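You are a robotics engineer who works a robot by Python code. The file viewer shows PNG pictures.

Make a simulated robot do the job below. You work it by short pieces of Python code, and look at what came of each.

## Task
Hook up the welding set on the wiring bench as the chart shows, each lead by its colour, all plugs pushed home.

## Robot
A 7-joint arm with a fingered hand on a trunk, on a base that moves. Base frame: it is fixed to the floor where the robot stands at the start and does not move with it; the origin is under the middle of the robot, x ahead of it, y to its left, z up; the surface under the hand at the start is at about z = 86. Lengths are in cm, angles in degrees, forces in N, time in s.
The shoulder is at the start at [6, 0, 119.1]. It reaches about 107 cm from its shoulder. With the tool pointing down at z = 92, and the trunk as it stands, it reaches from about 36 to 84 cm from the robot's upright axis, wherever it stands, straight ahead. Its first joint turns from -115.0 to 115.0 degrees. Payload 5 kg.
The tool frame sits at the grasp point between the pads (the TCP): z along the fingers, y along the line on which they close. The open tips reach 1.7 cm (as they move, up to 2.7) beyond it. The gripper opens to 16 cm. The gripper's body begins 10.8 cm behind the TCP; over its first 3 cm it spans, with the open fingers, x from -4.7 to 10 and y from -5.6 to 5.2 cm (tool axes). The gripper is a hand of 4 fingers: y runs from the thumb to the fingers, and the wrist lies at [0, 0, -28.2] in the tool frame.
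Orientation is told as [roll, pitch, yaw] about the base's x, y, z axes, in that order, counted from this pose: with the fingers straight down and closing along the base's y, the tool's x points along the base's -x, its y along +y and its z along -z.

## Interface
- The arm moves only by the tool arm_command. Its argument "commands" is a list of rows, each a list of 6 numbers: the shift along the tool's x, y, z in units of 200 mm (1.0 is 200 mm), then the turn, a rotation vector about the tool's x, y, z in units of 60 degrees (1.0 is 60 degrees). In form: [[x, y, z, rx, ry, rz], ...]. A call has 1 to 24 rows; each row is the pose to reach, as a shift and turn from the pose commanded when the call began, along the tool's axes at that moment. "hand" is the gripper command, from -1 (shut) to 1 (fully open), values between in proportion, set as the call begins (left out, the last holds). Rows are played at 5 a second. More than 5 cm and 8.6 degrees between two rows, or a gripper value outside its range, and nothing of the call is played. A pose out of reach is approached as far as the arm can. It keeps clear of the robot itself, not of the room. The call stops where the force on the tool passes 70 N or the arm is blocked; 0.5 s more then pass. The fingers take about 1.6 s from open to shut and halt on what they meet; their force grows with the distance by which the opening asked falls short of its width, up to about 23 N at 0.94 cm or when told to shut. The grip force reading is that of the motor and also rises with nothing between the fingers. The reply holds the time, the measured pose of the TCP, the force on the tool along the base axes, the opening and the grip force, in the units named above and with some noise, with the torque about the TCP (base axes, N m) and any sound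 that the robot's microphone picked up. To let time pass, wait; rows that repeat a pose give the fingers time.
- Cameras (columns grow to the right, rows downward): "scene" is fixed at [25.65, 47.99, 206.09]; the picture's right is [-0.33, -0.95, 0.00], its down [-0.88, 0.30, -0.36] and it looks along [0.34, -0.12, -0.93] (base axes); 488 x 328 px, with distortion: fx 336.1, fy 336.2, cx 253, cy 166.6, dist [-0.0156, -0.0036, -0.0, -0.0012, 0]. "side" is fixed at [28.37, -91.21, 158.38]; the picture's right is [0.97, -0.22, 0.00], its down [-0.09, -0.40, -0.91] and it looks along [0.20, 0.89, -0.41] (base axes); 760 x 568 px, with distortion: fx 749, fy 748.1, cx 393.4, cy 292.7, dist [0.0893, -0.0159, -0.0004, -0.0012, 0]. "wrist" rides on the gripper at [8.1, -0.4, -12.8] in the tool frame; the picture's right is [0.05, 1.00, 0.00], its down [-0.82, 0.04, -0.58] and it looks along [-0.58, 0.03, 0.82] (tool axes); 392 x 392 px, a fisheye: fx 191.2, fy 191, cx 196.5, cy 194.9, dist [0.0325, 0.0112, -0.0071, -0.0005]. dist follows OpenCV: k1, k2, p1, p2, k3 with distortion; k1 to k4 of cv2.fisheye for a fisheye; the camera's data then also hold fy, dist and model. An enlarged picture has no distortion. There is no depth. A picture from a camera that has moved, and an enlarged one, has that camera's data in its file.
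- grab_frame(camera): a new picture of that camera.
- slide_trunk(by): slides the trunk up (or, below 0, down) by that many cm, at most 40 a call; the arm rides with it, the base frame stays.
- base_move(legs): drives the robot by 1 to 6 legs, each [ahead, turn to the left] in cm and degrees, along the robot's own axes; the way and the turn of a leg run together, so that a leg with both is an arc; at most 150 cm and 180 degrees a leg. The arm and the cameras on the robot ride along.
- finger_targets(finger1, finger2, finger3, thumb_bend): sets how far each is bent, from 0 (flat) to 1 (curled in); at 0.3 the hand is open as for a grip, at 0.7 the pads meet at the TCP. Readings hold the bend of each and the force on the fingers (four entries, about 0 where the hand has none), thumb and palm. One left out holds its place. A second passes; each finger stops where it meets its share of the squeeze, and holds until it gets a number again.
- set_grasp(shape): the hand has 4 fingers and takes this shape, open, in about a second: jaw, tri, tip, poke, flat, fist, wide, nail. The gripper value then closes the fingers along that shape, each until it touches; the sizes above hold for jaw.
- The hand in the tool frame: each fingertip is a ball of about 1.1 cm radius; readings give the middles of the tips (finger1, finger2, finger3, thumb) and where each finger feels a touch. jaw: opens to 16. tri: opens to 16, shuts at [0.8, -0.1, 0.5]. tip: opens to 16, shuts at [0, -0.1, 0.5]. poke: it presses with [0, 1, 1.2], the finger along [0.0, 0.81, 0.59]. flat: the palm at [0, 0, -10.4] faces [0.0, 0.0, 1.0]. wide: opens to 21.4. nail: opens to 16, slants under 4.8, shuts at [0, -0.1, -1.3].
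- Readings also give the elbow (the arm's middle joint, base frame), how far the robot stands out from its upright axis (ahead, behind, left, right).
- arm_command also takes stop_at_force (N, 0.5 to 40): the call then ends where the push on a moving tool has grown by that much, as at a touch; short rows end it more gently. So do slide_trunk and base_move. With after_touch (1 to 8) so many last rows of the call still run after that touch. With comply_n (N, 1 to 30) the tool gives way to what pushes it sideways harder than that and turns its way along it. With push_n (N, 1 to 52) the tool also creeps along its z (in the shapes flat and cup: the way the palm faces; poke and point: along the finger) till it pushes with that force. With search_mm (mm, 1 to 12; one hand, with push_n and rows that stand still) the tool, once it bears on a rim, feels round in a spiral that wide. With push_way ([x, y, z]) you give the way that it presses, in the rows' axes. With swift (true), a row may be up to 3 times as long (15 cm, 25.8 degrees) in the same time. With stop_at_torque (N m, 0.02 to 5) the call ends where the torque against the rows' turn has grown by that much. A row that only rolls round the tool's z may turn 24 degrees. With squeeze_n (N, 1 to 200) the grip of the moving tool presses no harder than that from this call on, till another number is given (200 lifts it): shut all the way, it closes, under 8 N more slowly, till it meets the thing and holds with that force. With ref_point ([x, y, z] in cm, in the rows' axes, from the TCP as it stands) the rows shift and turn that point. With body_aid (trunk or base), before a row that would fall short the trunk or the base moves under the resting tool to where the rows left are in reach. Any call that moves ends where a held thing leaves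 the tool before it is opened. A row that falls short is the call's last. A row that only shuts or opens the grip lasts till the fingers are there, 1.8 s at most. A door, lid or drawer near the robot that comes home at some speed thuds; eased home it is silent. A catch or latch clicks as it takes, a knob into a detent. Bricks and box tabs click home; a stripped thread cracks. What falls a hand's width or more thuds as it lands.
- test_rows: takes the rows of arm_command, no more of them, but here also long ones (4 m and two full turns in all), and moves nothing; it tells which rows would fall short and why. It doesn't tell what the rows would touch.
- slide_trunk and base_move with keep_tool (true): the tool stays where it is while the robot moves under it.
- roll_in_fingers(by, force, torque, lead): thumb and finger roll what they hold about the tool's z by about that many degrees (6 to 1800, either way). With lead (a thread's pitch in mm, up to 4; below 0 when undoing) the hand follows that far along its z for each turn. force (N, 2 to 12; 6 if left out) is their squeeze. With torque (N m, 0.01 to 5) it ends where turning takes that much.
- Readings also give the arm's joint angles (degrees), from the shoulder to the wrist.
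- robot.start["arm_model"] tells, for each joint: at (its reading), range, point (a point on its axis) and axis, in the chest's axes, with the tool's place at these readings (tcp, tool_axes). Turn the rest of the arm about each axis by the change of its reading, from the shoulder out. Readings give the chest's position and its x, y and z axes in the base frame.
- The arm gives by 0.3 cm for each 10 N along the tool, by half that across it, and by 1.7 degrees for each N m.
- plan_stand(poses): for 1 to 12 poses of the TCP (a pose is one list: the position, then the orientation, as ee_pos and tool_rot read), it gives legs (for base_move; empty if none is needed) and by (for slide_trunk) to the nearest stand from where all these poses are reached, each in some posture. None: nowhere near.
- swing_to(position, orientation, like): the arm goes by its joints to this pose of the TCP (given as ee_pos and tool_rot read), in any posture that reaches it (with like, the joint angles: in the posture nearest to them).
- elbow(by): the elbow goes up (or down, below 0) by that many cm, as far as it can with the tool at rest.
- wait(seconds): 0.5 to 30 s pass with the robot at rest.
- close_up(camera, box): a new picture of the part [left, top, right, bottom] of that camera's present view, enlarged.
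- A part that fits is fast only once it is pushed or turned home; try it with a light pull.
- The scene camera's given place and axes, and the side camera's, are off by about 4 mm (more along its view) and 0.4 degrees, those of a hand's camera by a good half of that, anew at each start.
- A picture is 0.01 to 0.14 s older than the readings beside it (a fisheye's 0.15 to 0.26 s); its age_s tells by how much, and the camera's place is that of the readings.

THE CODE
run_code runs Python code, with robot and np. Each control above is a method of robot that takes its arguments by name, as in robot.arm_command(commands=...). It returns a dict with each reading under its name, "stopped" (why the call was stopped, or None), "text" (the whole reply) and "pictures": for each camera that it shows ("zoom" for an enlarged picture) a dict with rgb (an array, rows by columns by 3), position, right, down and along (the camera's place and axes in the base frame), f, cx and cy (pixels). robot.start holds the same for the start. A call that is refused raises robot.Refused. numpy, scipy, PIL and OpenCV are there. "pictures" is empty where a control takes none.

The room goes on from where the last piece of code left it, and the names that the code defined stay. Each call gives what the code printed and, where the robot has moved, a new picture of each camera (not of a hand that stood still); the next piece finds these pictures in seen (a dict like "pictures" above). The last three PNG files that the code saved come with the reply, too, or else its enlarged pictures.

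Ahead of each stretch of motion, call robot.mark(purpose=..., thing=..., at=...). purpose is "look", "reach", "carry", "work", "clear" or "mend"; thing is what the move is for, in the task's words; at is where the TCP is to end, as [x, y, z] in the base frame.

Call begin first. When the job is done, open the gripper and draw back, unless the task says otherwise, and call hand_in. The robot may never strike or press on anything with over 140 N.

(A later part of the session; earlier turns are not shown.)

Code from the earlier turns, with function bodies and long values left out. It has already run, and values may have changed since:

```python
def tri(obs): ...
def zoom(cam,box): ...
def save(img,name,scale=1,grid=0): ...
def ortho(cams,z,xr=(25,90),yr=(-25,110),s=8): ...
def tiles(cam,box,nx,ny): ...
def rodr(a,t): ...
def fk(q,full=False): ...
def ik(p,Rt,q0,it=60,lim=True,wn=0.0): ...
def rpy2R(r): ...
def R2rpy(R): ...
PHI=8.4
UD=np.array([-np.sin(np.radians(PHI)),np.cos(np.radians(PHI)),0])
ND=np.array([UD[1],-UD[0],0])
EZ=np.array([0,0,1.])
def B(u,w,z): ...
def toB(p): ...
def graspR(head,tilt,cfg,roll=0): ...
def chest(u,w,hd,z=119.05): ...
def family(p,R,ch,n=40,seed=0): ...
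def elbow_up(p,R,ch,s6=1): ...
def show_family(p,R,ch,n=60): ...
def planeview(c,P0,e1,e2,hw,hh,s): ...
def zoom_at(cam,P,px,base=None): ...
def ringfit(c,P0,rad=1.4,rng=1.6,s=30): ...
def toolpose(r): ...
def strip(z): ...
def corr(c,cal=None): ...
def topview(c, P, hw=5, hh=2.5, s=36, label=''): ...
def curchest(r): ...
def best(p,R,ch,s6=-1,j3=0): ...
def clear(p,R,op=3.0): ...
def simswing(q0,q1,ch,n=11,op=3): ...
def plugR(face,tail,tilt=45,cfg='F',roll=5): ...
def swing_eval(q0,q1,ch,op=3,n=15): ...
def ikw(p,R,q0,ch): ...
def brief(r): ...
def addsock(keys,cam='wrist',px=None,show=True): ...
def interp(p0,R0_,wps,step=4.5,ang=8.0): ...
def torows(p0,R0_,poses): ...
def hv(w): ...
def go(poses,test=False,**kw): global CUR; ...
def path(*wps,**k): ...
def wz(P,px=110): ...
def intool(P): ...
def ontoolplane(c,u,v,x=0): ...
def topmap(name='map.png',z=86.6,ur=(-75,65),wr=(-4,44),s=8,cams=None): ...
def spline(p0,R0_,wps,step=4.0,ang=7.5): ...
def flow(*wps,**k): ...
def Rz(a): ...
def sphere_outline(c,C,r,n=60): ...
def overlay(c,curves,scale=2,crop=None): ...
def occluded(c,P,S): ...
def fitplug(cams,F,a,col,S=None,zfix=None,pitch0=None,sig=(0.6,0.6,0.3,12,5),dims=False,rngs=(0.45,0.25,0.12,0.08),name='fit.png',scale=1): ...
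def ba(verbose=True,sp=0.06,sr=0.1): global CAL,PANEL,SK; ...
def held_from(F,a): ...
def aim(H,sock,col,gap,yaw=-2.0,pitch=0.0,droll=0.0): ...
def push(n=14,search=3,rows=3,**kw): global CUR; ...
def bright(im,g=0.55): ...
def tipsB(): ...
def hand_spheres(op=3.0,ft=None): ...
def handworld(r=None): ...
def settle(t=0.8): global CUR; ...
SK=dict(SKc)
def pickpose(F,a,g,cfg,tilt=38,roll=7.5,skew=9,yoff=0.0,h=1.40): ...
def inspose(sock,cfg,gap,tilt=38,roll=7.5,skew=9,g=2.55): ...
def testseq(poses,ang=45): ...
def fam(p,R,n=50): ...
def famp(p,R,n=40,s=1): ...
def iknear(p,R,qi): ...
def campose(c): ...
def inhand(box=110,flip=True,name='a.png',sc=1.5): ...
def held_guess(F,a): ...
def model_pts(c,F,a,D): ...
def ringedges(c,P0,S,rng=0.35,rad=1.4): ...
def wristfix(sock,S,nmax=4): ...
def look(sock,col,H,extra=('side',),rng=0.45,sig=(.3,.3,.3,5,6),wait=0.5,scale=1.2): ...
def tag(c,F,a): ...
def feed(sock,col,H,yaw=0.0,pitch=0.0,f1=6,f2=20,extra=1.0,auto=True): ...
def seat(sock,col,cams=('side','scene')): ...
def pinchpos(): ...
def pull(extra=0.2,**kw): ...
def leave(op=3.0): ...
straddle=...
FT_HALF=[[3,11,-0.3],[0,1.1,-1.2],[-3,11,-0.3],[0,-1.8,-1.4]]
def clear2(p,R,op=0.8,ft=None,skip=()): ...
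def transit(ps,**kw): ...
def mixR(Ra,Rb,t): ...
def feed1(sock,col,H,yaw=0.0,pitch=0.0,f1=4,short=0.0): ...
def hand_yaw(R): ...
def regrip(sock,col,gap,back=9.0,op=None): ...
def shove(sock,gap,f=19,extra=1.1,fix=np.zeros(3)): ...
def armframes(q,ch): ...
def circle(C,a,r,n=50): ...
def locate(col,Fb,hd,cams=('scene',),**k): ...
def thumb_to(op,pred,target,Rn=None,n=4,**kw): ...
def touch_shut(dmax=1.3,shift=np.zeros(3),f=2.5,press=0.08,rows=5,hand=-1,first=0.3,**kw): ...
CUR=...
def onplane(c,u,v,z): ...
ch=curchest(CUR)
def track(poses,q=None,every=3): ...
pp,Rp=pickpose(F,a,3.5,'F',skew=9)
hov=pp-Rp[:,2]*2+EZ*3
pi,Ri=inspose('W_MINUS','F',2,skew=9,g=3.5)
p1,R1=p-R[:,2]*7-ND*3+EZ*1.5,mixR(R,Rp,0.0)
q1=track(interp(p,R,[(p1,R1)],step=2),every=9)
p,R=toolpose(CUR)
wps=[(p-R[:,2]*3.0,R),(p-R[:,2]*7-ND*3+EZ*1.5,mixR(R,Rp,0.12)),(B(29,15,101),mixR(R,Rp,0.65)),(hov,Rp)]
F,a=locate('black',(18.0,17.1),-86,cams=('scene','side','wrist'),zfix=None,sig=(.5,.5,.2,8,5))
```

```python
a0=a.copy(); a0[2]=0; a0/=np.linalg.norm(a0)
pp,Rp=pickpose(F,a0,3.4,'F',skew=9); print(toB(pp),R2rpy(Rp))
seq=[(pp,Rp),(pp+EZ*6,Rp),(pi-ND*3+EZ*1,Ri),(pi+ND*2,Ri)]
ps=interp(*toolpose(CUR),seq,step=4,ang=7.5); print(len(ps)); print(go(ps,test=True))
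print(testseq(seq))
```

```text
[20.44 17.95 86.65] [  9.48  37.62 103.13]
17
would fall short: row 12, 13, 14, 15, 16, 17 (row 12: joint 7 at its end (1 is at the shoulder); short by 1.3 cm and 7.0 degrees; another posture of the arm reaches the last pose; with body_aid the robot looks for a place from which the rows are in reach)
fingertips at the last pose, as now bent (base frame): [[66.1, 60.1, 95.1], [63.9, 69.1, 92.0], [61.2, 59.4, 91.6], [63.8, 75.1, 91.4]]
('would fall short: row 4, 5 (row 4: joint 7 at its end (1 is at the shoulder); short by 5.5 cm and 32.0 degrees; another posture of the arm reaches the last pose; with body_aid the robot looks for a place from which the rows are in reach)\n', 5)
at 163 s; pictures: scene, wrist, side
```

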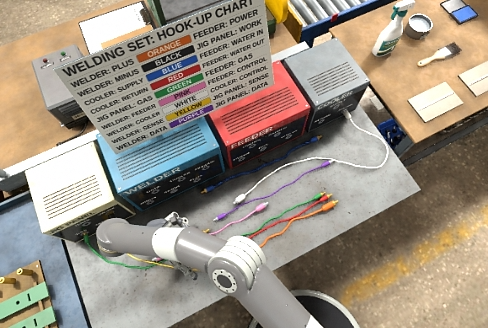

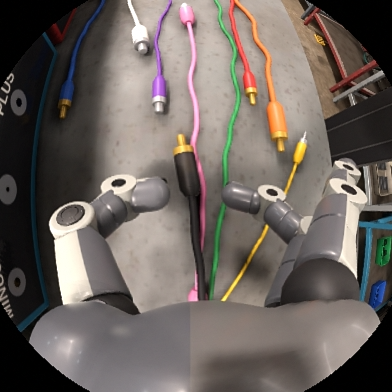

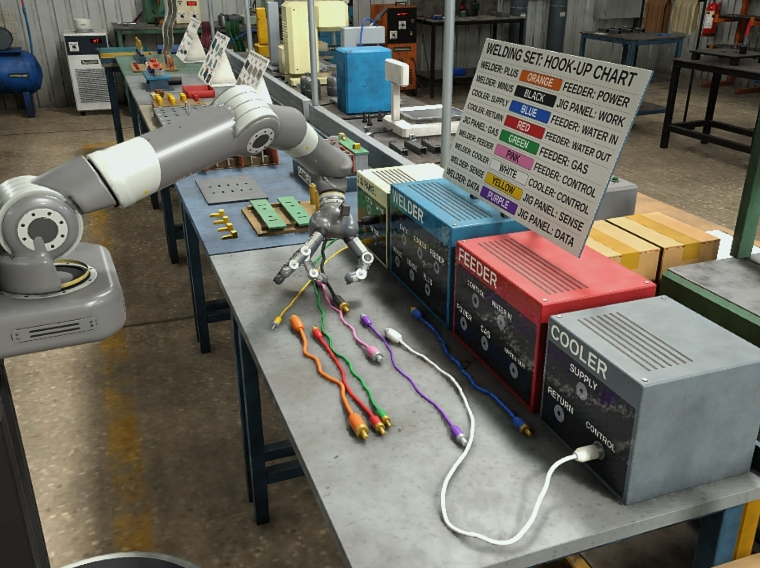

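```python
ch=curchest(CUR); qn=np.array(CUR['joint angles'])
Hh=(Rp.T@(F-pp),Rp.T@a0)
def swing_show(q0,q1,n=9,Hh=Hh,op=2.2):
    for t in np.linspace(0,1,n):
        p_,R_=fk(np.array(q0)*(1-t)+np.array(q1)*t); p_=ch[1]@p_+ch[0]; R_=ch[1]@R_; ax=R_@Hh[1]
        print(round(t,2),toB(p_),'head',round(np.degrees(np.arctan2(ax@UD,ax@ND))),'pitch',round(np.degrees(np.arcsin(ax[2]))),'roll',round(np.degrees(np.arcsin(R_[2,1]))),clear2(p_,R_,op))
for lift,fr in ((7,0.0),(7,0.45)):
    pl=pp*(1-fr)+(pi-ND*8)*fr; pl[2]=pp[2]+lift; Rl=mixR(Rp,Ri,fr)
    q0=track(interp(*toolpose(CUR),[(pp,Rp),(pl,Rl)],step=2,ang=4),every=99)
    for qi in ([-56,63,-48,90,-160,-23,-44],[-70,70,-60,90,-120,-29,-71]):
        q1,e=iknear(pi-ND*5+EZ*2,Ri,np.array(qi,float)); print('to',np.round(q1),e); swing_show(q0,q1)
```

```text
0 [21.33 17.65 89.77] [  -8   69   40   67  -97  117 -161] 0.0
6 [20.44 17.95 93.65] [  -6   64   41   72  -97  117 -162] 0.0
to [ -66.   57.  -47.   98. -161.  -19.  -46.] 0.0
0.0 [20.44 17.95 93.65] head -82 pitch 0 roll 7 {'table': 7.01, 'panel': 9.07, 'plug': (9, ''), 'cord': (9, '')}
0.12 [20.28  9.53 92.26] head -70 pitch 12 roll -11 {'table': 1.5, 'panel': 3.29, 'plug': (9.0, 'J_WORK'), 'cord': (7.4, 'J_WORK')}
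0.25 [23.97  2.49 92.91] head -57 pitch 21 roll -23 {'table': -0.65, 'panel': -1.08, 'plug': (5.9, 'J_WORK'), 'cord': (4.4, 'J_WORK')}
0.38 [30.27 -1.55 93.57] head -41 pitch 26 roll -29 {'table': -1.18, 'panel': -3.52, 'plug': (2.7, 'J_WORK'), 'cord': (1.5, 'J_WORK')}
0.5 [36.71 -2.17 93.02] head -23 pitch 27 roll -28 {'table': -1.69, 'panel': -2.85, 'plug': (-2.0, 'J_WORK'), 'cord': (-1.7, 'J_WORK')}
0.62 [40.79 -0.15 91.26] head -8 pitch 22 roll -24 {'table': -2.45, 'panel': -0.2, 'plug': (1.0, 'J_WORK'), 'cord': (-1.6, 'J_WORK')}
0.75 [40.96  3.11 89.47] head 2 pitch 14 roll -16 {'table': -2.42, 'panel': 2.19, 'plug': (0.3, 'J_SENSE'), 'cord': (-0.1, 'J_WORK')}
0.88 [37.03  6.4  89.39] head 5 pitch 6 roll -5 {'table': 0.08, 'panel': 5.17, 'plug': (4.8, 'J_SENSE'), 'cord': (0.9, 'J_WORK')}
1.0 [30.09  9.29 92.59] head 0 pitch 0 roll 8 {'table': 5.95, 'panel': 8.74, 'plug': (6.9, 'J_WORK'), 'cord': (3.3, 'J_WORK')}
to [ -74.   67.  -62.   98. -121.  -27.  -73.] 0.0
0.0 [20.44 17.95 93.65] head -82 pitch 0 roll 7 {'table': 7.01, 'panel': 9.07, 'plug': (9, ''), 'cord': (9, '')}
0.12 [20.16 11.78 89.63] head -69 pitch 10 roll -5 {'table': 0.2, 'panel': 5.02, 'plug': (9, ''), 'cord': (7.1, 'J_WORK')}
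0.25 [22.19  6.31 87.45] head -54 pitch 17 roll -13 {'table': -3.92, 'panel': 2.18, 'plug': (8.2, 'J_WORK'), 'cord': (5.4, 'J_WORK')}
0.38 [25.85  2.58 86.12] head -39 pitch 21 roll -16 {'table': -6.03, 'panel': -0.24, 'plug': (8.0, 'J_WORK'), 'cord': (5.0, 'J_WORK')}
0.5 [29.79  1.03 85.16] head -24 pitch 22 roll -15 {'table': -6.86, 'panel': -0.64, 'plug': (6.6, 'J_WORK'), 'cord': (4.5, 'J_WORK')}
0.62 [32.65  1.41 84.69] head -11 pitch 19 roll -11 {'table': -6.5, 'panel': 0.6, 'plug': (4.7, 'J_SENSE'), 'cord': (3.8, 'J_WORK')}
0.75 [33.62  3.18 85.32] head -2 pitch 13 roll -6 {'table': -4.54, 'panel': 2.82, 'plug': (4.7, 'J_SENSE'), 'cord': (3.2, 'J_WORK')}
0.88 [32.6   5.84 87.8 ] head 1 pitch 6 roll 0 {'table': -0.39, 'panel': 5.42, 'plug': (5.8, 'J_WORK'), 'cord': (3.7, 'J_WORK')}
1.0 [30.09  9.29 92.59] head 0 pitch 0 roll 7 {'table': 5.95, 'panel': 8.74, 'plug': (6.9, 'J_WORK'), 'cord': (3.3, 'J_WORK')}
0 [21.33 17.65 89.77] [  -8   69   40   67  -97  117 -161] 0.0
12 [24.78 15.4  93.65] [  -6   59   44   86 -106  100 -171] 0.0
to [ -66.   57.  -47.   98. -161.  -19.  -46.] 0.0
0.0 [24.78 15.4  93.65] head -45 pitch 0 roll 8 {'table': 7.01, 'panel': 10.21, 'plug': (9, ''), 'cord': (8.7, 'J_WORK')}
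0.12 [27.06  9.24 91.85] head -37 pitch 11 roll -4 {'table': 2.5, 'panel': 5.88, 'plug': (6.1, 'J_WORK'), 'cord': (5.8, 'J_WORK')}
0.25 [31.05  4.96 90.94] head -27 pitch 19 roll -12 {'table': -0.42, 'panel': 2.84, 'plug': (2.1, 'J_WORK'), 'cord': (2.4, 'J_WORK')}
0.38 [35.62  3.03 90.  ] head -16 pitch 21 roll -16 {'table': -2.34, 'panel': 2.07, 'plug': (1.1, 'J_WORK'), 'cord': (0.4, 'J_WORK')}
0.5 [39.31  3.19 88.68] head -6 pitch 20 roll -17 {'table': -3.76, 'panel': 3.07, 'plug': (1.1, 'J_SENSE'), 'cord': (0.8, 'J_SENSE')}
0.62 [40.84  4.67 87.3 ] head 3 pitch 15 roll -15 {'table': -4.49, 'panel': 3.61, 'plug': (1.9, 'J_SENSE'), 'cord': (-0.8, 'J_SENSE')}
0.75 [39.6   6.54 86.75] head 7 pitch 9 roll -10 {'table': -3.67, 'panel': 4.7, 'plug': (4.2, 'J_SENSE'), 'cord': (0.5, 'J_SENSE')}
0.88 [35.74  8.11 88.19] head 6 pitch 2 roll -2 {'table': -0.3, 'panel': 6.48, 'plug': (7.0, 'J_WORK'), 'cord': (3.0, 'J_WORK')}
1.0 [30.09  9.29 92.59] head 0 pitch 0 roll 8 {'table': 5.95, 'panel': 8.74, 'plug': (6.9, 'J_WORK'), 'cord': (3.3, 'J_WORK')}
to [ -74.   67.  -62.   98. -121.  -27.  -73.] 0.0
0.0 [24.78 15.4  93.65] head -45 pitch 0 roll 8 {'table': 7.01, 'panel': 10.21, 'plug': (9, ''), 'cord': (8.7, 'J_WORK')}
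0.12 [26.18 11.44 88.99] head -36 pitch 8 roll 1 {'table': 0.93, 'panel': 7.94, 'plug': (8.7, 'J_WORK'), 'cord': (7.1, 'J_WORK')}
0.25 [28.12  8.49 85.44] head -27 pitch 13 roll -3 {'table': -3.73, 'panel': 5.92, 'plug': (8.8, 'J_WORK'), 'cord': (6.2, 'J_WORK')}
0.38 [30.12  6.66 82.89] head -17 pitch 14 roll -5 {'table': -6.8, 'panel': 5.01, 'plug': (8.5, 'J_SENSE'), 'cord': (6.3, 'J_WORK')}
0.5 [31.69  5.88 81.41] head -9 pitch 14 roll -5 {'table': -8.29, 'panel': 4.97, 'plug': (8.4, 'J_SENSE'), 'cord': (6.5, 'J_SENSE')}
0.62 [32.43  5.89 81.29] head -2 pitch 11 roll -4 {'table': -7.97, 'panel': 5.48, 'plug': (8.5, 'J_SENSE'), 'cord': (6.2, 'J_SENSE')}
0.75 [32.25  6.46 82.92] head 2 pitch 7 roll -1 {'table': -5.55, 'panel': 5.89, 'plug': (8.4, 'J_SENSE'), 'cord': (5.7, 'J_WORK')}
0.88 [31.36  7.52 86.65] head 3 pitch 3 roll 3 {'table': -0.79, 'panel': 6.67, 'plug': (8.1, 'J_WORK'), 'cord': (5.4, 'J_WORK')}
1.0 [30.09  9.29 92.59] head 0 pitch 0 roll 7 {'table': 5.95, 'panel': 8.74, 'plug': (6.9, 'J_WORK'), 'cord': (3.3, 'J_WORK')}
at 163 s; pictures: none, as the robot has not moved
```

```python
print(CUR['trunk travel left (down, up)'],ch[0])
for roll in (7.5,20,30,40,50):
    pi2,Ri2=inspose('W_MINUS','F',0,roll=roll,skew=9,g=3.4)
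    out=[]
    for dz in (-15,0,15):
        c2=(ch[0]+EZ*dz,ch[1]); Fm=family(pi2,Ri2,c2,40)
        if len(Fm)==0: out.append(None); continue
        G=Fm[(Fm[:,5]>0)&(np.abs(Fm[:,2])<70)&(Fm[:,6]<-90)]
        out.append(None if len(G)==0 else np.round(G[np.argmax(G[:,6])]).astype(int).tolist())
    print(roll,clear2(pi2,Ri2,2.2,FT_HALF),out)
```

```text
[-79.9, 19.1] [ -6.86  33.3  118.96]
7.5 {'table': 3.31, 'panel': 1.02, 'plug': (3.2, 'J_WORK'), 'cord': (3.9, 'J_WORK')} [None, None, [-27, 71, 2, 75, -89, 36, -172]]
20 {'table': 3.0, 'panel': 0.9, 'plug': (3.1, 'J_WORK'), 'cord': (2.8, 'J_WORK')} [None, None, None]
30 {'table': 2.24, 'panel': 0.75, 'plug': (1.6, 'J_WORK'), 'cord': (1.0, 'J_WORK')} [None, None, None]
40 {'table': 1.53, 'panel': 0.49, 'plug': (0.4, 'J_WORK'), 'cord': (-0.7, 'J_WORK')} [None, None, None]
50 {'table': 0.91, 'panel': 0.2, 'plug': (0.1, 'J_WORK'), 'cord': (-2.5, 'J_WORK')} [None, None, None]
at 163 s; pictures: none, as the robot has not moved
```

```python
for dz in (10,15,19):
  for roll in (0,4,7.5):
    pi2,Ri2=inspose('W_MINUS','F',0,roll=roll,skew=9,g=3.4); c2=(ch[0]+EZ*dz,ch[1]); Fm=family(pi2,Ri2,c2,60)
    G=Fm[(Fm[:,5]>0)&(np.abs(Fm[:,2])<70)&(Fm[:,6]<-90)]
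    print(dz,roll,None if len(G)==0 else np.round(G[np.argmax(G[:,6])]).astype(int).tolist())
pi,Ri=inspose('W_MINUS','F',2,skew=9,g=3.4)
for (hd,tl,rl) in ((-45,50,-5),(-30,50,-10),(-20,55,-10),(-45,25,0),(-30,25,-10),(-30,38,-15),(-45,38,-15),(-20,20,0),(-10,20,0),(-20,60,5)):
    Rv=graspR(PHI+hd-9,tl,'F',rl); pv=B(27,15,97)
    ps=spline(*toolpose(CUR),[(pp+EZ*7,Rp),(pv,Rv),(pi-ND*2+EZ,Ri),(pi+ND*2,Ri)])
    if len(ps)>24: ps=ps[1::2] if len(ps)%2==0 else ps[::2]
    print(hd,tl,rl,len(ps),go(ps,test=True)[:110].split('\n')[0])
```

```text
10 0 [-26, 63, 1, 84, -92, 27, -161]
10 4 [-26, 64, 3, 81, -89, 33, -169]
10 7.5 None
15 0 [-28, 69, -2, 80, -95, 25, -154]
15 4 [-27, 70, 1, 78, -91, 31, -164]
15 7.5 [-27, 71, 2, 75, -89, 36, -172]
19 0 [-29, 74, -4, 76, -97, 23, -149]
19 4 [-28, 75, -1, 74, -92, 30, -161]
19 7.5 [-28, 76, 1, 71, -90, 35, -169]
-45 50 -5 14 would fall short: row 13, 14 (row 13: joint 7 at its end (1 is at the shoulder); short by 2.1 cm and 6.0 degre
-30 50 -10 15 would fall short: row 14, 15 (row 14: joint 7 at its end (1 is at the shoulder); short by 1.6 cm and 4.0 degre
-20 55 -10 15 would fall short: row 14, 15 (row 14: joint 7 at its end (1 is at the shoulder); short by 1.4 cm and 3.0 degre
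-45 25 0 14 would fall short: row 9, 10, 11, 12, 13, 14 (row 9: joint 7 at its end (1 is at the shoulder); short by 0.9 cm
-30 25 -10 15 would fall short: row 14, 15 (row 14: joint 7 at its end (1 is at the shoulder); short by 2.0 cm and 5.0 degre
-30 38 -15 15 would fall short: row 14, 15 (row 14: joint 7 at its end (1 is at the shoulder); short by 1.8 cm and 4.0 degre
-45 38 -15 15 would fall short: row 14, 15 (row 14: joint 7 at its end (1 is at the shoulder); short by 2.0 cm and 6.0 degre
-20 20 0 15 would fall short: row 8, 9, 10, 11, 12, 13, 14, 15 (row 8: joint 7 at its end (1 is at the shoulder); short by
-10 20 0 15 would fall short: row 7, 8, 9, 10, 11, 12, 13, 14, 15 (row 7: joint 7 at its end (1 is at the shoulder); short
-20 60 5 15 would fall short: row 14, 15 (row 14: joint 7 at its end (1 is at the shoulder); short by 1.6 cm and 3.0 degre
at 163 s; pictures: scene, wrist, side
```

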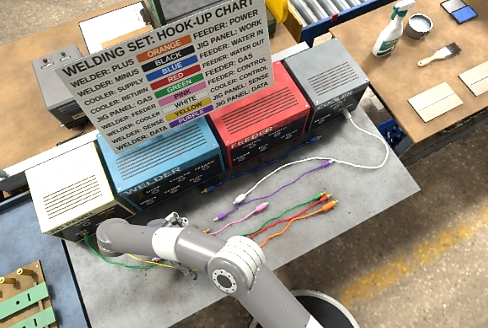

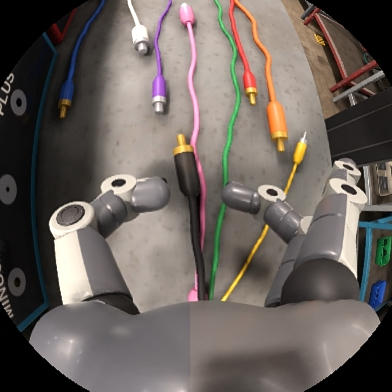

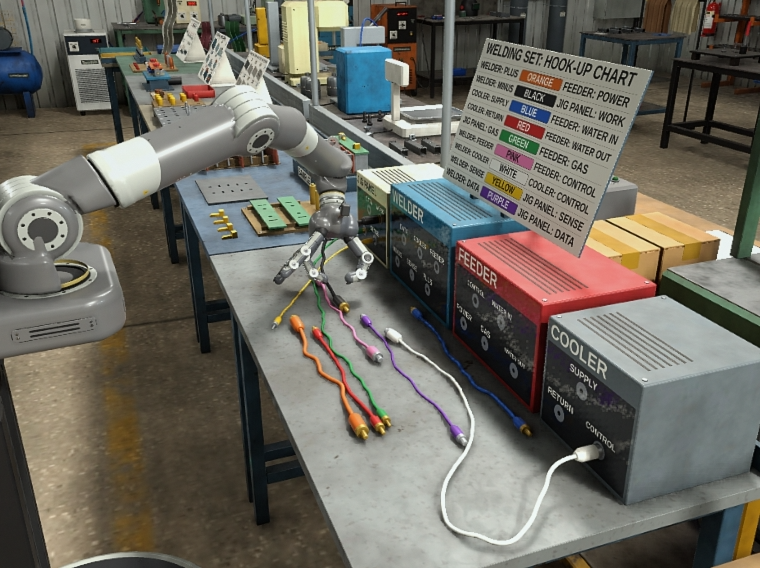

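```python
for tl,rl in ((38,0),(38,-4),(34,-4),(34,-8),(44,0),(44,-4)):
    pi,Ri=inspose('W_MINUS','F',2,tilt=tl,roll=rl,skew=9,g=3.4)
    ps=spline(*toolpose(CUR),[(pp+EZ*7,Rp),(B(27,14,96),mixR(Rp,Ri,0.6)),(pi-ND*2+EZ,Ri),(pi+ND*2.5,Ri)])
    q=track(ps,every=99)
    print(tl,rl,len(ps),go(ps,test=True)[:150].split('\n')[0],clear2(pi+ND*2,Ri,2.2,FT_HALF))
```

```text
0 [20.46 17.94 93.87] [  -5   63   41   74  -98  116 -162] 0.0
12 [30.22  1.67 90.55] [ -22   52    6   89  -87   31 -172] 0.85
38 0 13 would fall short: row 13 (row 13: joint 7 at its end (1 is at the shoulder); short by 1.4 cm and 0.0 degrees; another posture of the arm reaches the l {'table': 1.82, 'panel': 1.06, 'plug': (3.0, 'J_WORK'), 'cord': (3.6, 'J_WORK')}
0 [20.46 17.94 93.87] [  -5   63   41   74  -98  115 -162] 0.0
12 [30.29  1.66 90.54] [  -8   54   25   89 -101   40 -172] 0.0
38 -4 13 every row is in reach {'table': 1.04, 'panel': 1.07, 'plug': (3.0, 'J_WORK'), 'cord': (3.6, 'J_WORK')}
0 [20.46 17.94 93.87] [  -5   63   41   74  -98  115 -162] 0.0
12 [30.31  1.73 90.48] [ -22   47    2   89  -77   22 -172] 7.35
34 -4 13 would fall short: row 13 (row 13: joint 7 at its end (1 is at the shoulder); short by 3.7 cm and 0.0 degrees; another posture of the arm reaches the l {'table': 1.17, 'panel': 1.0, 'plug': (2.9, 'J_WORK'), 'cord': (3.6, 'J_WORK')}
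0 [20.46 17.94 93.88] [  -5   63   41   74  -98  115 -162] 0.0
12 [30.38  1.72 90.48] [ -10   52   19   90  -90   29 -172] 0.49
34 -8 13 would fall short: row 13 (row 13: joint 7 at its end (1 is at the shoulder); short by 0.5 cm and 0.0 degrees; another posture of the arm reaches the l {'table': 0.41, 'panel': 1.0, 'plug': (3.1, 'J_WORK'), 'cord': (3.7, 'J_WORK')}
0 [20.46 17.94 93.87] [  -5   63   41   74  -98  116 -162] 0.0
12 [30.2   1.56 90.64] [  -1   60   38   90 -123   57 -172] 0.01
44 0 13 every row is in reach {'table': 1.65, 'panel': 1.18, 'plug': (3.2, 'J_WORK'), 'cord': (3.7, 'J_WORK')}
0 [20.46 17.94 93.88] [  -5   63   41   74  -98  115 -162] 0.0
12 [30.27  1.55 90.63] [   5   63   46   92 -130   59 -170] 0.0
44 -4 13 every row is in reach {'table': 0.88, 'panel': 1.19, 'plug': (3.2, 'J_WORK'), 'cord': (3.7, 'J_WORK')}
at 163 s; pictures: scene, wrist, side
```

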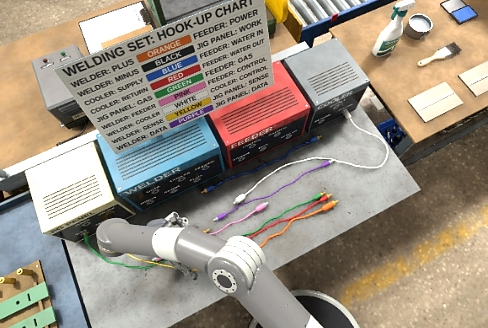

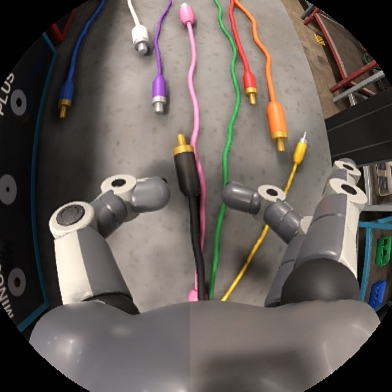

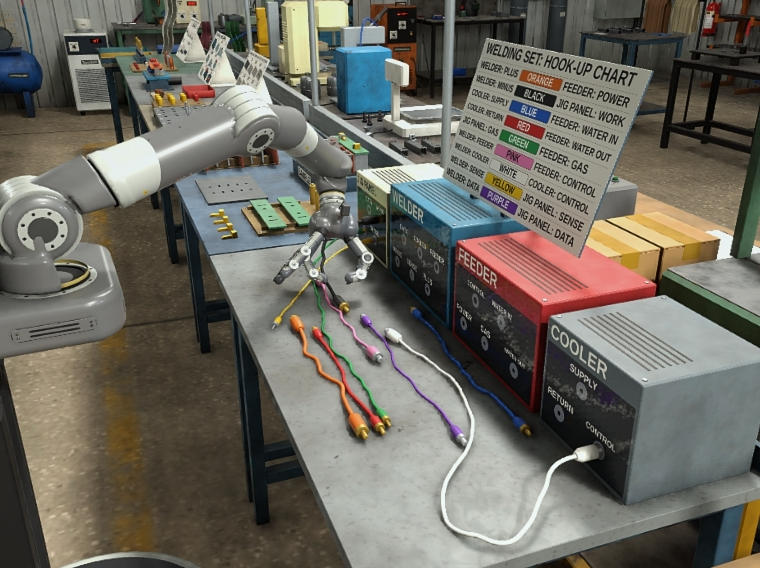

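```python
pp,Rp=pickpose(F,a0,3.35,'F',tilt=40,skew=9,yoff=-0.0)
robot.mark(purpose='reach',thing='second black plug',at=pp.tolist())
go(path((pp+EZ*0.9,Rp,1.5),ang=3)); settle(0.3)
straddle(F,a,'black'); print(tipsB(),toB(F-a*3.35))
```

```text
t 164.5 stop None | B [20.28 17.91 87.52] rot [9.1, 39.2, 103.0] F [-0.5, 0.3, 0.9] M [0.03, -0.02, -0.05] w 3.7 g 0.0 q [  -7   70   39   70  -98  113 -158]
    ["joints allow a turn about the tool's z of: [350.0, -10.0]"]
[[19.1  29.63 91.76]
 [21.14 20.64 88.63]
 [24.02 30.31 88.22]
 [21.21 14.71 88.06]] [21.18 17.57 87.44]
at 164 s; pictures: scene, wrist, side, a.png
```

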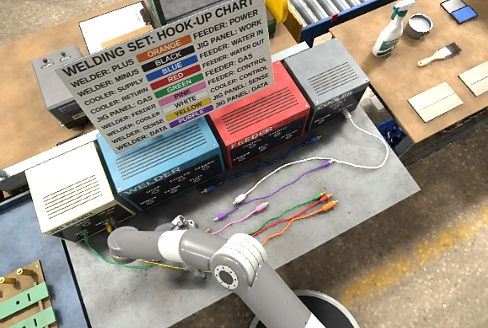

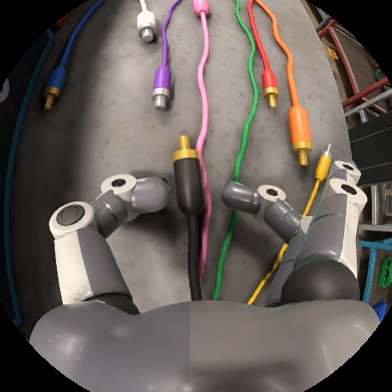

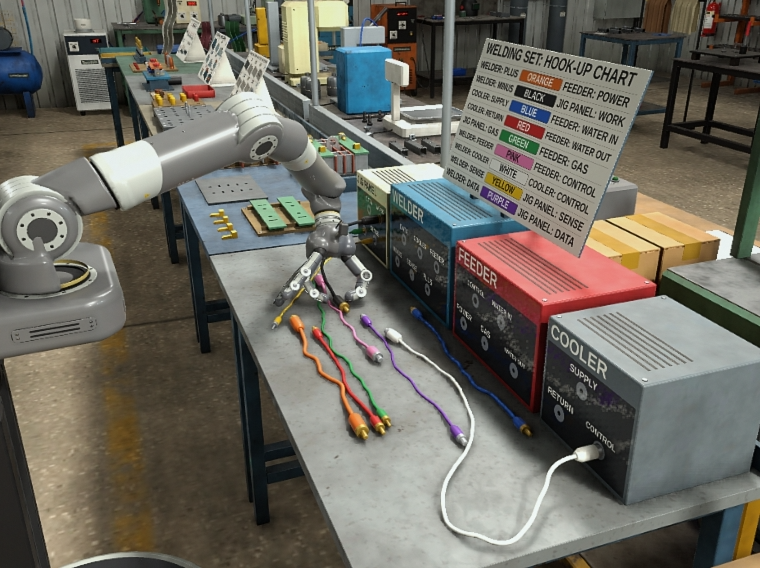

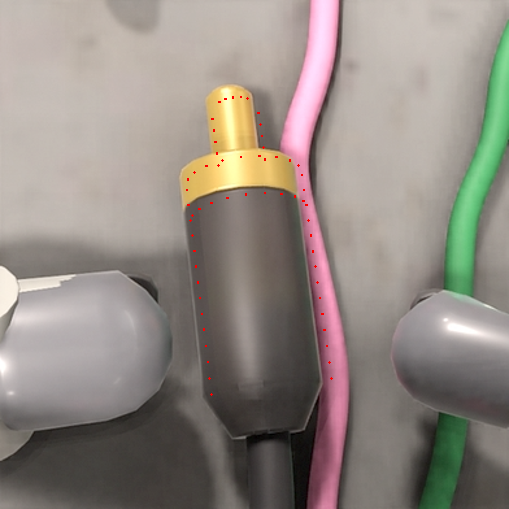

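```python
p,R=toolpose(CUR); yh=R[:,1].copy(); yh[2]=0; yh/=np.linalg.norm(yh)
pn=p-EZ*0.5-yh*0.35+a0*0.1
go([(pn,R)],stop_at_force=3); go([(toolpose(CUR)[0]*0+pn,R)]*5,hand=-1)
print(CUR['fingertips'],CUR['finger forces'],CUR['bend'],tipsB()[[1,3]])
zw=inhand(flip=False)
```

```text
t 165.1 stop None | B [20.25 17.32 87.03] rot [9.1, 39.4, 103.1] F [-0.6, -0.2, -0.5] M [-0.03, 0.02, -0.03] w 3.7 g 0.0 q [  -8   71   38   69  -98  113 -159]
    ["joints allow a turn about the tool's z of: [350.0, -10.0]"]
t 166.6 stop None | B [20.46 17.72 86.86] rot [9.1, 39.4, 103.1] F [-0.3, 0.6, 0.5] M [0.01, 0.0, 0.03] w 1.54 g 23.1 q [  -8   71   38   69  -98  113 -158]
    ['mean force: [0.14, 0.21, 0.06]', 'touch: [-, [-0.08, 0.8, -1.0], -, [0.19, -1.37, -0.81]]', "joints allow a turn about the tool's z of: [350.0, -10.0]"]
[[3.07, 11.86, -1.06], [-0.01, 1.57, -1.28], [-3.0, 12.13, -1.18], [-0.01, -2.22, -1.47]] [0.0, 11.7, 0.0, 0.0, 12.3, 0.1] [0.06, 0.73, 0.05, 0.56] [[21.31 19.14 88.02]
 [21.36 15.36 87.7 ]]
at 167 s; pictures: scene, wrist, side, a.png
```

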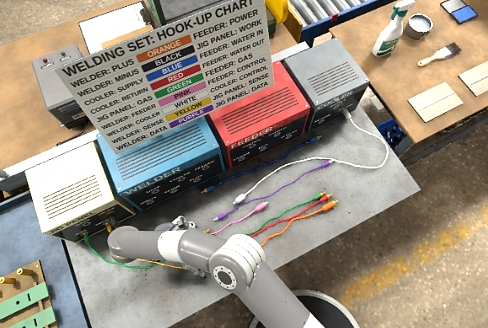

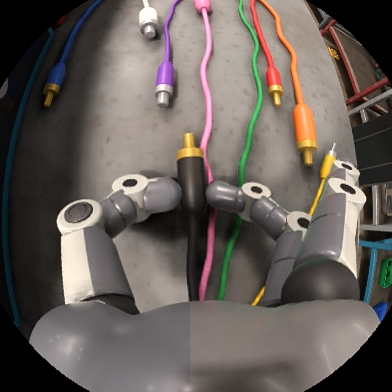

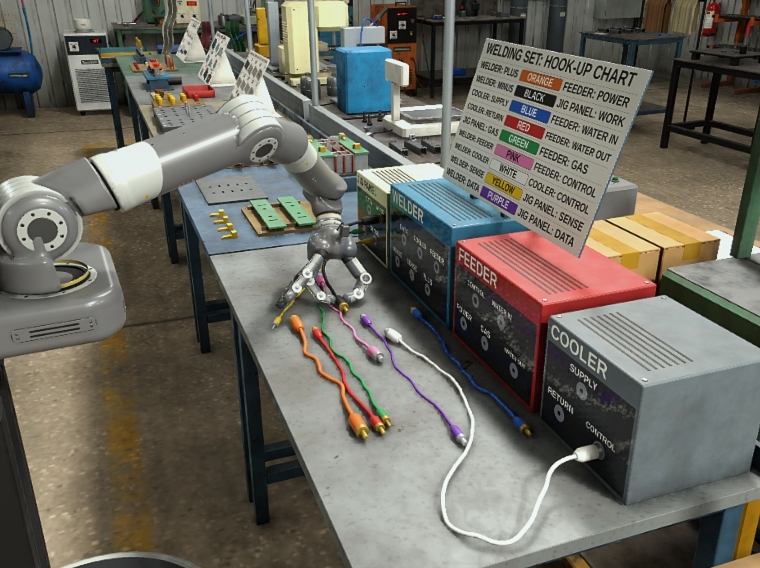

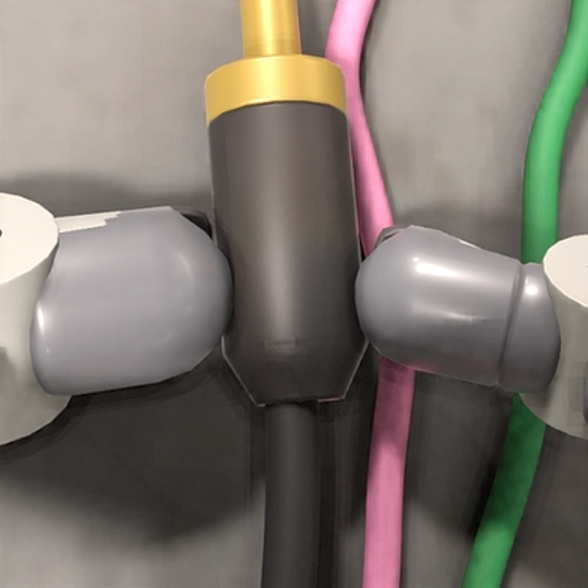

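```python
H=held_guess(F,a); print(H)
robot.mark(purpose='carry',thing='black plug to W_MINUS',at=(SK['W_MINUS']-ND*6).tolist())
CUR=robot.slide_trunk(by=8); brief(CUR); print(CUR['fingertips'],CUR['finger forces'])
settle(0.2)
p,R=toolpose(CUR); F0=p+R@H[0]; a0=R@H[1]
cams=[corr(wz(F0-a0*1.5,90)),corr(zoom_at('side',F0-a0*0.5,126))]
for c in cams: c['rgb']=bright(c['rgb'],0.65); tag(c,F0,a0)
S=handworld(); S[:,3]-=0.2
F,a,d=fitplug(cams,F0,a0,'black',S,sig=(.3,.3,.3,5,6),rngs=(0.45,0.25,0.12,0.08)); H=held_from(F,a); print(H)
```

```text
(array([ 2.09, -0.84,  1.35]), array([ 0.7 , -0.17,  0.7 ]))
t 168.2 stop None | B [20.37 17.72 94.84] rot [9.1, 39.4, 103.1] F [-0.3, 0.0, 0.7] M [-0.01, 0.01, 0.01] w 1.25 g 22.8 q [  -7   71   39   69  -99  114 -158]
    ['touch: [-, [0.08, 0.76, -0.67], -, [0.15, -1.3, -0.67]]']
[[2.96, 9.77, 0.42], [0.02, 1.48, -1.2], [-3.05, 9.53, 0.5], [0.01, -2.2, -1.33]] [0.0, 20.0, 0.1, 0.0, 20.3, 0.1]
black face B [17.64 17.16 94.75] head -88.4 pitch -3.8 sd [0.01 0.01 0.01 0.2  0.48] n [51, 46] {}
(array([ 2.08, -0.48,  1.72]), array([ 0.73, -0.06,  0.68]))
at 168 s; pictures: scene, wrist, side, fit.png
```

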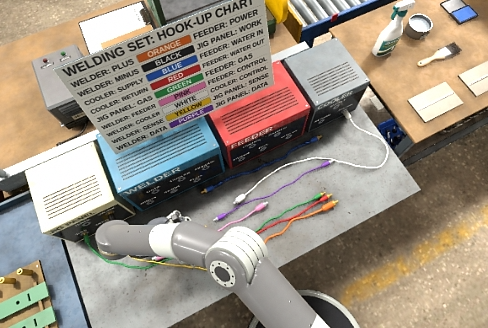

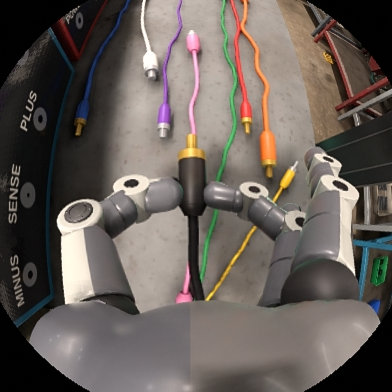

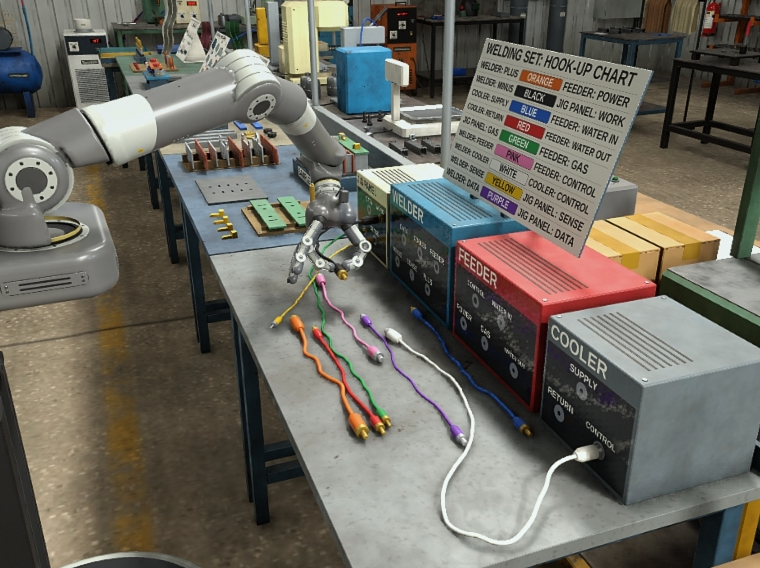

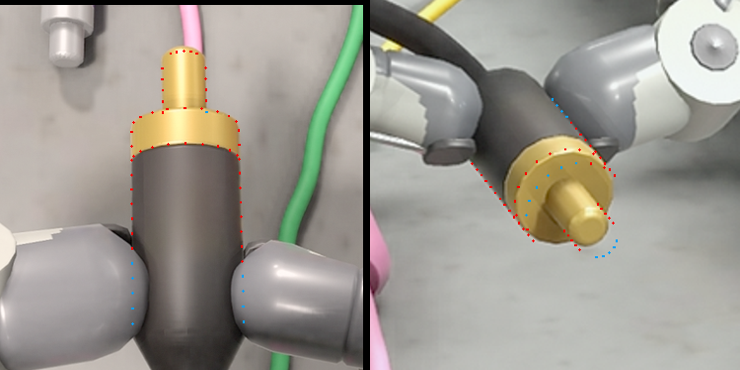

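```python
FT_FLAT=[[3.02,12.0,-1.0],[0,1.5,-1.2],[-3.05,12.6,-1.7],[0,-2.2,-1.4]]
ch=curchest(CUR)
pa,Ra=aim(H,'W_MINUS','black',2.5,yaw=0); rollnow=np.degrees(np.arcsin(Ra[2,1])); print(rollnow)
for dr in (0,4,8):
    ph,Rh=aim(H,'W_MINUS','black',-1.5,yaw=0,droll=dr); print(dr,round(np.degrees(np.arcsin(Rh[2,1])),1),hand_yaw(Rh),clear2(ph,Rh,2,FT_FLAT),clear2(ph,Rh,2,FT_HALF)['panel'])
    pa,Ra=aim(H,'W_MINUS','black',2.5,yaw=0,droll=dr)
    ps=flow((B(26.5,14,94.5),mixR(R,Ra,0.62)),(pa-ND*1.5+EZ*0.5,Ra),(pa,Ra)); print(len(ps),go(ps+[(ph,Rh),(ph+ND*0.7,Rh)],test=True).split('\n')[0]); track(ps+[(ph,Rh)],every=99)
```

```text
3.3977701261405944
0 3.4 3.2682256026424996 {'table': 3.6, 'panel': 0.76, 'plug': (3.7, 'J_WORK'), 'cord': (3.9, 'J_WORK')} 0.24
13 every row is in reach
0 [21.14 17.5  94.79] [  -8   70   40   73 -101  110 -159] 0.0
13 [30.23  2.26 90.84] [   0   69   39   89 -134   58 -172] 0.0
4 -0.6 3.268362337240949 {'table': 2.71, 'panel': 0.76, 'plug': (3.7, 'J_WORK'), 'cord': (3.9, 'J_WORK')} 0.24
13 every row is in reach
0 [21.14 17.5  94.79] [  -8   70   40   73 -101  110 -158] 0.0
13 [30.25  2.26 90.81] [   2   68   40   91 -136   55 -167] 0.0
8 -4.6 3.26810931050946 {'table': 1.83, 'panel': 0.76, 'plug': (3.7, 'J_WORK'), 'cord': (3.9, 'J_WORK')} 0.24
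13 every row is in reach
0 [21.14 17.5  94.79] [  -7   69   40   74 -101  110 -158] 0.0
13 [30.26  2.26 90.79] [   4   68   41   92 -138   52 -162] 0.0
at 168 s; pictures: scene, wrist, side
```

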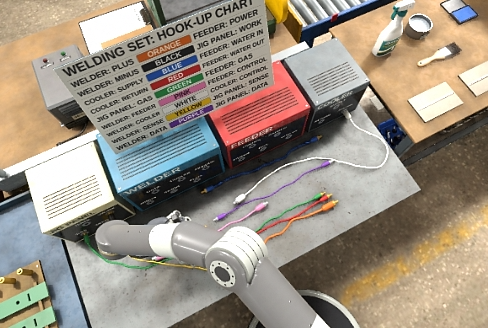

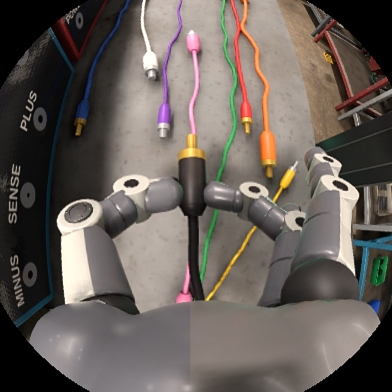

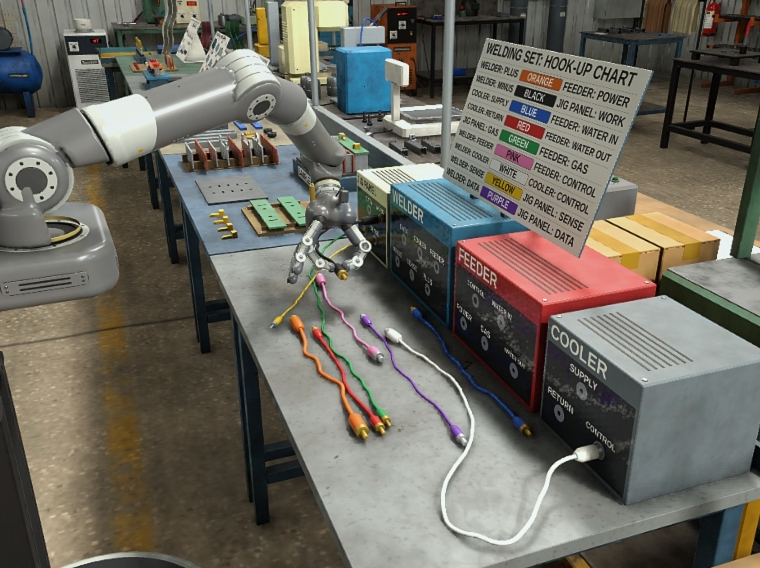

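```python
pa,Ra=aim(H,'W_MINUS','black',2.0,yaw=0,droll=4)
robot.mark(purpose='carry',thing='black plug to W_MINUS',at=pa.tolist())
go(flow((B(26.5,14,94.5),mixR(R,Ra,0.62)),(pa-ND*1.5+EZ*0.5,Ra),(pa,Ra),step=3,ang=6.5))
CUR=robot.finger_targets(finger1=0,finger3=0); print(CUR['fingertips'],CUR['finger forces'])
F,a,cams=look('W_MINUS','black',H,('side','scene'),wait=0.2)
```

```text
t 171.6 stop None | B [30.3   5.57 91.07] rot [-1.0, 43.6, -175.6] F [-0.1, 0.6, 0.0] M [0.03, 0.02, 0.02] w 1.22 g 23.1 q [  -6   62   29   97 -134   50 -154]
    ['touch: [-, [0.13, 0.77, -0.71], -, [0.19, -1.2, -0.64]]', "joints allow a turn about the tool's z of: [360.0, -110.0]"]
[[3.04, 11.88, -0.96], [0.02, 1.48, -1.2], [-3.08, 12.16, -1.3], [0.01, -2.2, -1.33]] [0.0, 20.4, 0.1, 0.1, 20.3, 0.1]
rings [('W_MINUS', 43), ('W_DATA', 42), ('W_SENSE', 44), ('W_COOLER', 65)] fix [-0.12  0.12  0.    0.07 -0.09 -0.05] rms 0.015
black face B [30.68  3.06 91.6 ] head -1.3 pitch 2.9 sd [0.01 0.01 0.02 0.28 0.47] n [54, 12, 39] {}
tip - socket (u,w,z) [0.08 2.02 0.68]
at 173 s; pictures: scene, wrist, side, fit.png
```

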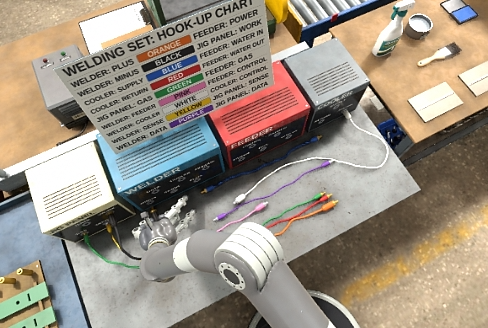

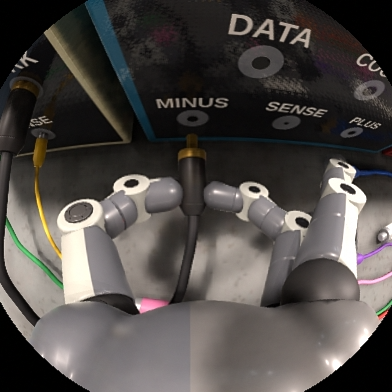

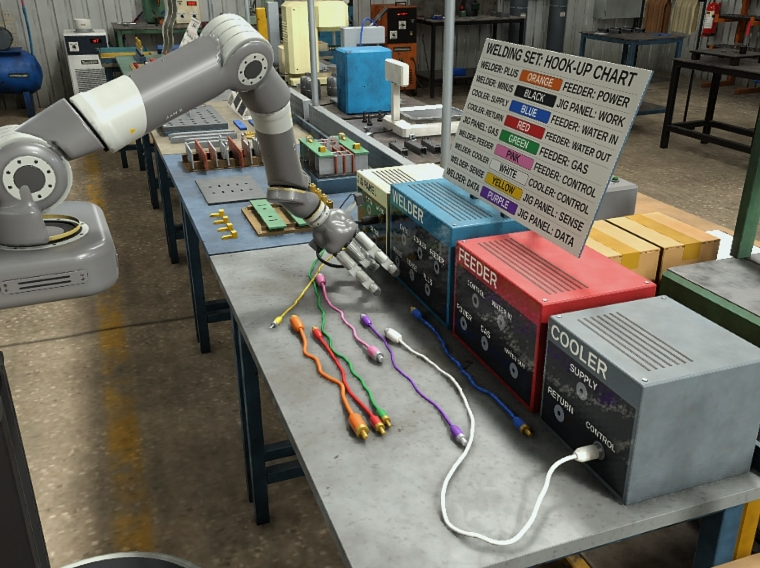

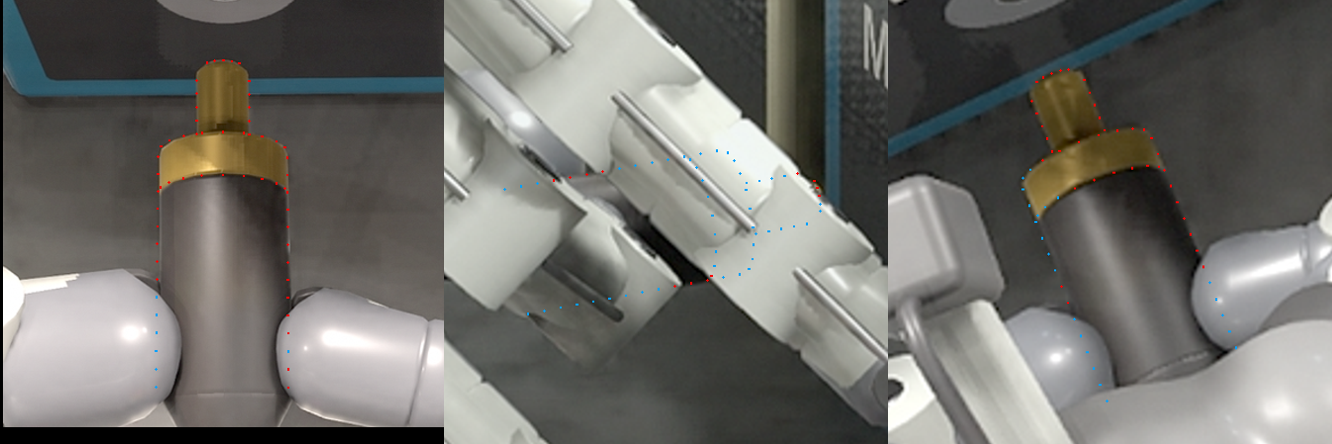

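```python
H=held_from(F,a); print(H)
p,R=aim(H,'W_MINUS','black',0.5,yaw=0); ph,Rh=aim(H,'W_MINUS','black',-1.5,yaw=0); print(clear2(ph,Rh,2,FT_FLAT),hand_yaw(Rh))
ps=path((p,R,0.6),ang=2); print(go(ps+[(ph,Rh),(ph+ND,Rh)],test=True)[:100])
go(ps)
F,a,cams=look('W_MINUS','black',H,('side','scene'))
```

```text
(array([ 2.19, -0.61,  1.33]), array([ 0.76, -0.04,  0.65]))
{'table': 2.65, 'panel': 0.26, 'plug': (3.8, 'J_WORK'), 'cord': (4.1, 'J_WORK')} 2.258431441056246
every row is in reach
fingertips at the last pose, as now bent (base frame): [[68.5, 60.4, 93.0], [6
t 173.6 stop None | B [30.22  4.1  90.55] rot [-0.6, 40.6, -174.1] F [0.9, -0.1, -0.5] M [-0.01, 0.03, 0.01] w 13.07 g 20.5 q [  -7   62   26   93 -126   43 -158]
    ['touch: [-, [0.11, 0.84, -0.68], -, [0.13, -1.32, -0.68]]', "joints allow a turn about the tool's z of: [360.0, -110.0]"]
rings [('W_MINUS', 50), ('W_DATA', 57), ('W_SENSE', 53), ('W_COOLER', 57)] fix [ 0.02  0.17  0.   -0.08 -0.08 -0.08] rms 0.017
black face B [30.56  1.59 90.81] head 0.5 pitch -0.9 sd [0.01 0.01 0.02 0.26 0.52] n [51, 15, 46] {}
tip - socket (u,w,z) [ 0.01  0.55 -0.21]
at 174 s; pictures: scene, wrist, side, fit.png
```

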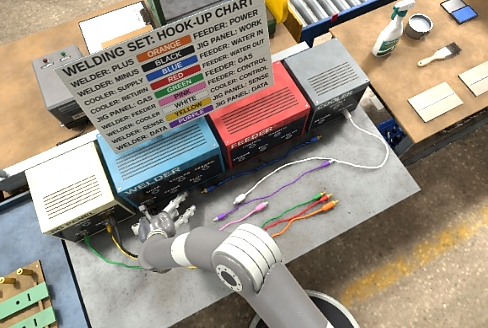

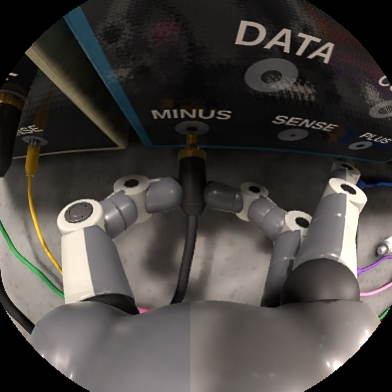

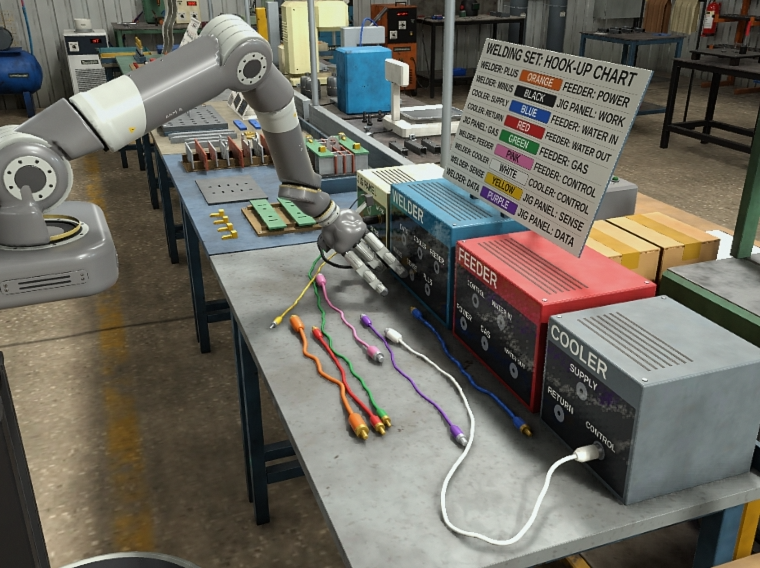

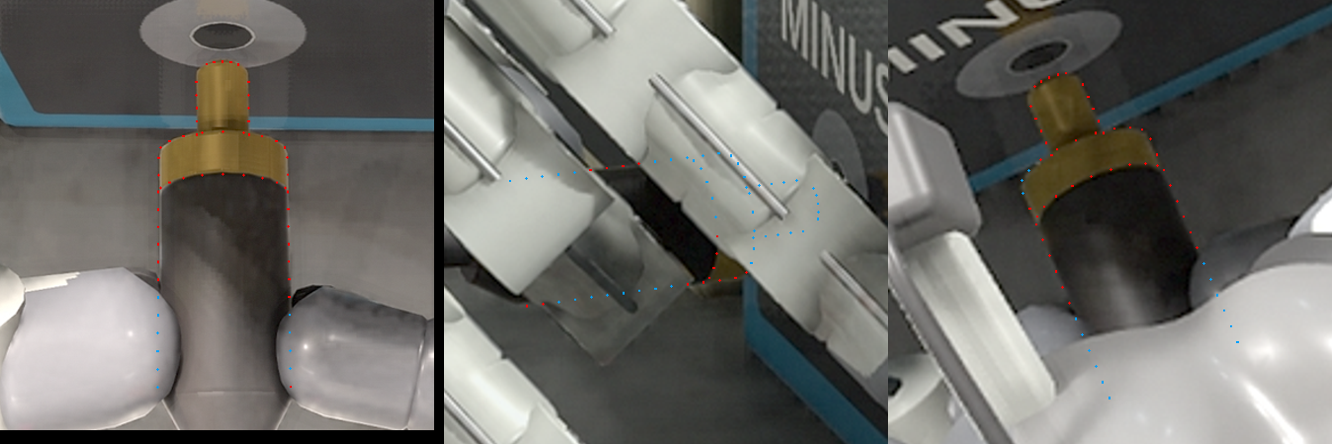

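```python
H=held_from(F,a); print(H)
robot.mark(purpose='work',thing='black plug into W_MINUS',at=aim(H,'W_MINUS','black',-1.5,yaw=-2)[0].tolist())
print(feed('W_MINUS','black',H,yaw=-2))
settle(0.1); seat('W_MINUS','black',('wrist','scene'))
```

```text
(array([ 2.09, -0.46,  1.28]), array([ 0.74, -0.05,  0.67]))
t 176.3 stop stopped in row 11: the force on the tool changed by as much as was asked; the commanded pose now lies on the row's line, as far along as the tool got | B [30.34  2.96 90.72] rot [-0.8, 41.8, -176.7] F [2.4, -0.1, 0.4] M [0.03, -0.04, -0.01] w 13.04 g 19.9 q [  -8   63   26   91 -124   44 -158]
    ['touch: [-, [0.03, 0.75, -0.67], -, [0.1, -1.32, -0.78]]', "joints allow a turn about the tool's z of: [360.0, -110.0]", "stopped in row 11: the force on the tool changed by as much as was asked; the commanded pose now lies on the row's line, as far along as the tool got"]
left to home 0.98 [0.0, 20.1, 0.0, 0.1, 19.5, 0.0]
t 179.2 stop None | B [30.43  1.81 90.58] rot [-1.0, 41.5, -176.5] F [-12.6, -3.4, 0.8] M [0.0, -0.03, 0.02] w 12.97 g 22.2 q [  -8   64   25   88 -122   42 -161]
    ['touch: [-, [0.12, 0.92, -0.39], -, [0.0, -1.24, -0.49]]', "joints allow a turn about the tool's z of: [360.0, -30.0]"]
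left to home -0.18 snap False [0.0, 24.2, 0.0, 0.1, 20.9, 0.1] [[2.96, 12.04, -1.09], [-0.05, 1.56, -1.15], [-3.04, 12.46, -1.64], [0.04, -2.11, -1.42]]
(False, np.float64(-0.17511801491855158))
at 179 s; pictures: scene, wrist, side, seat.png
```

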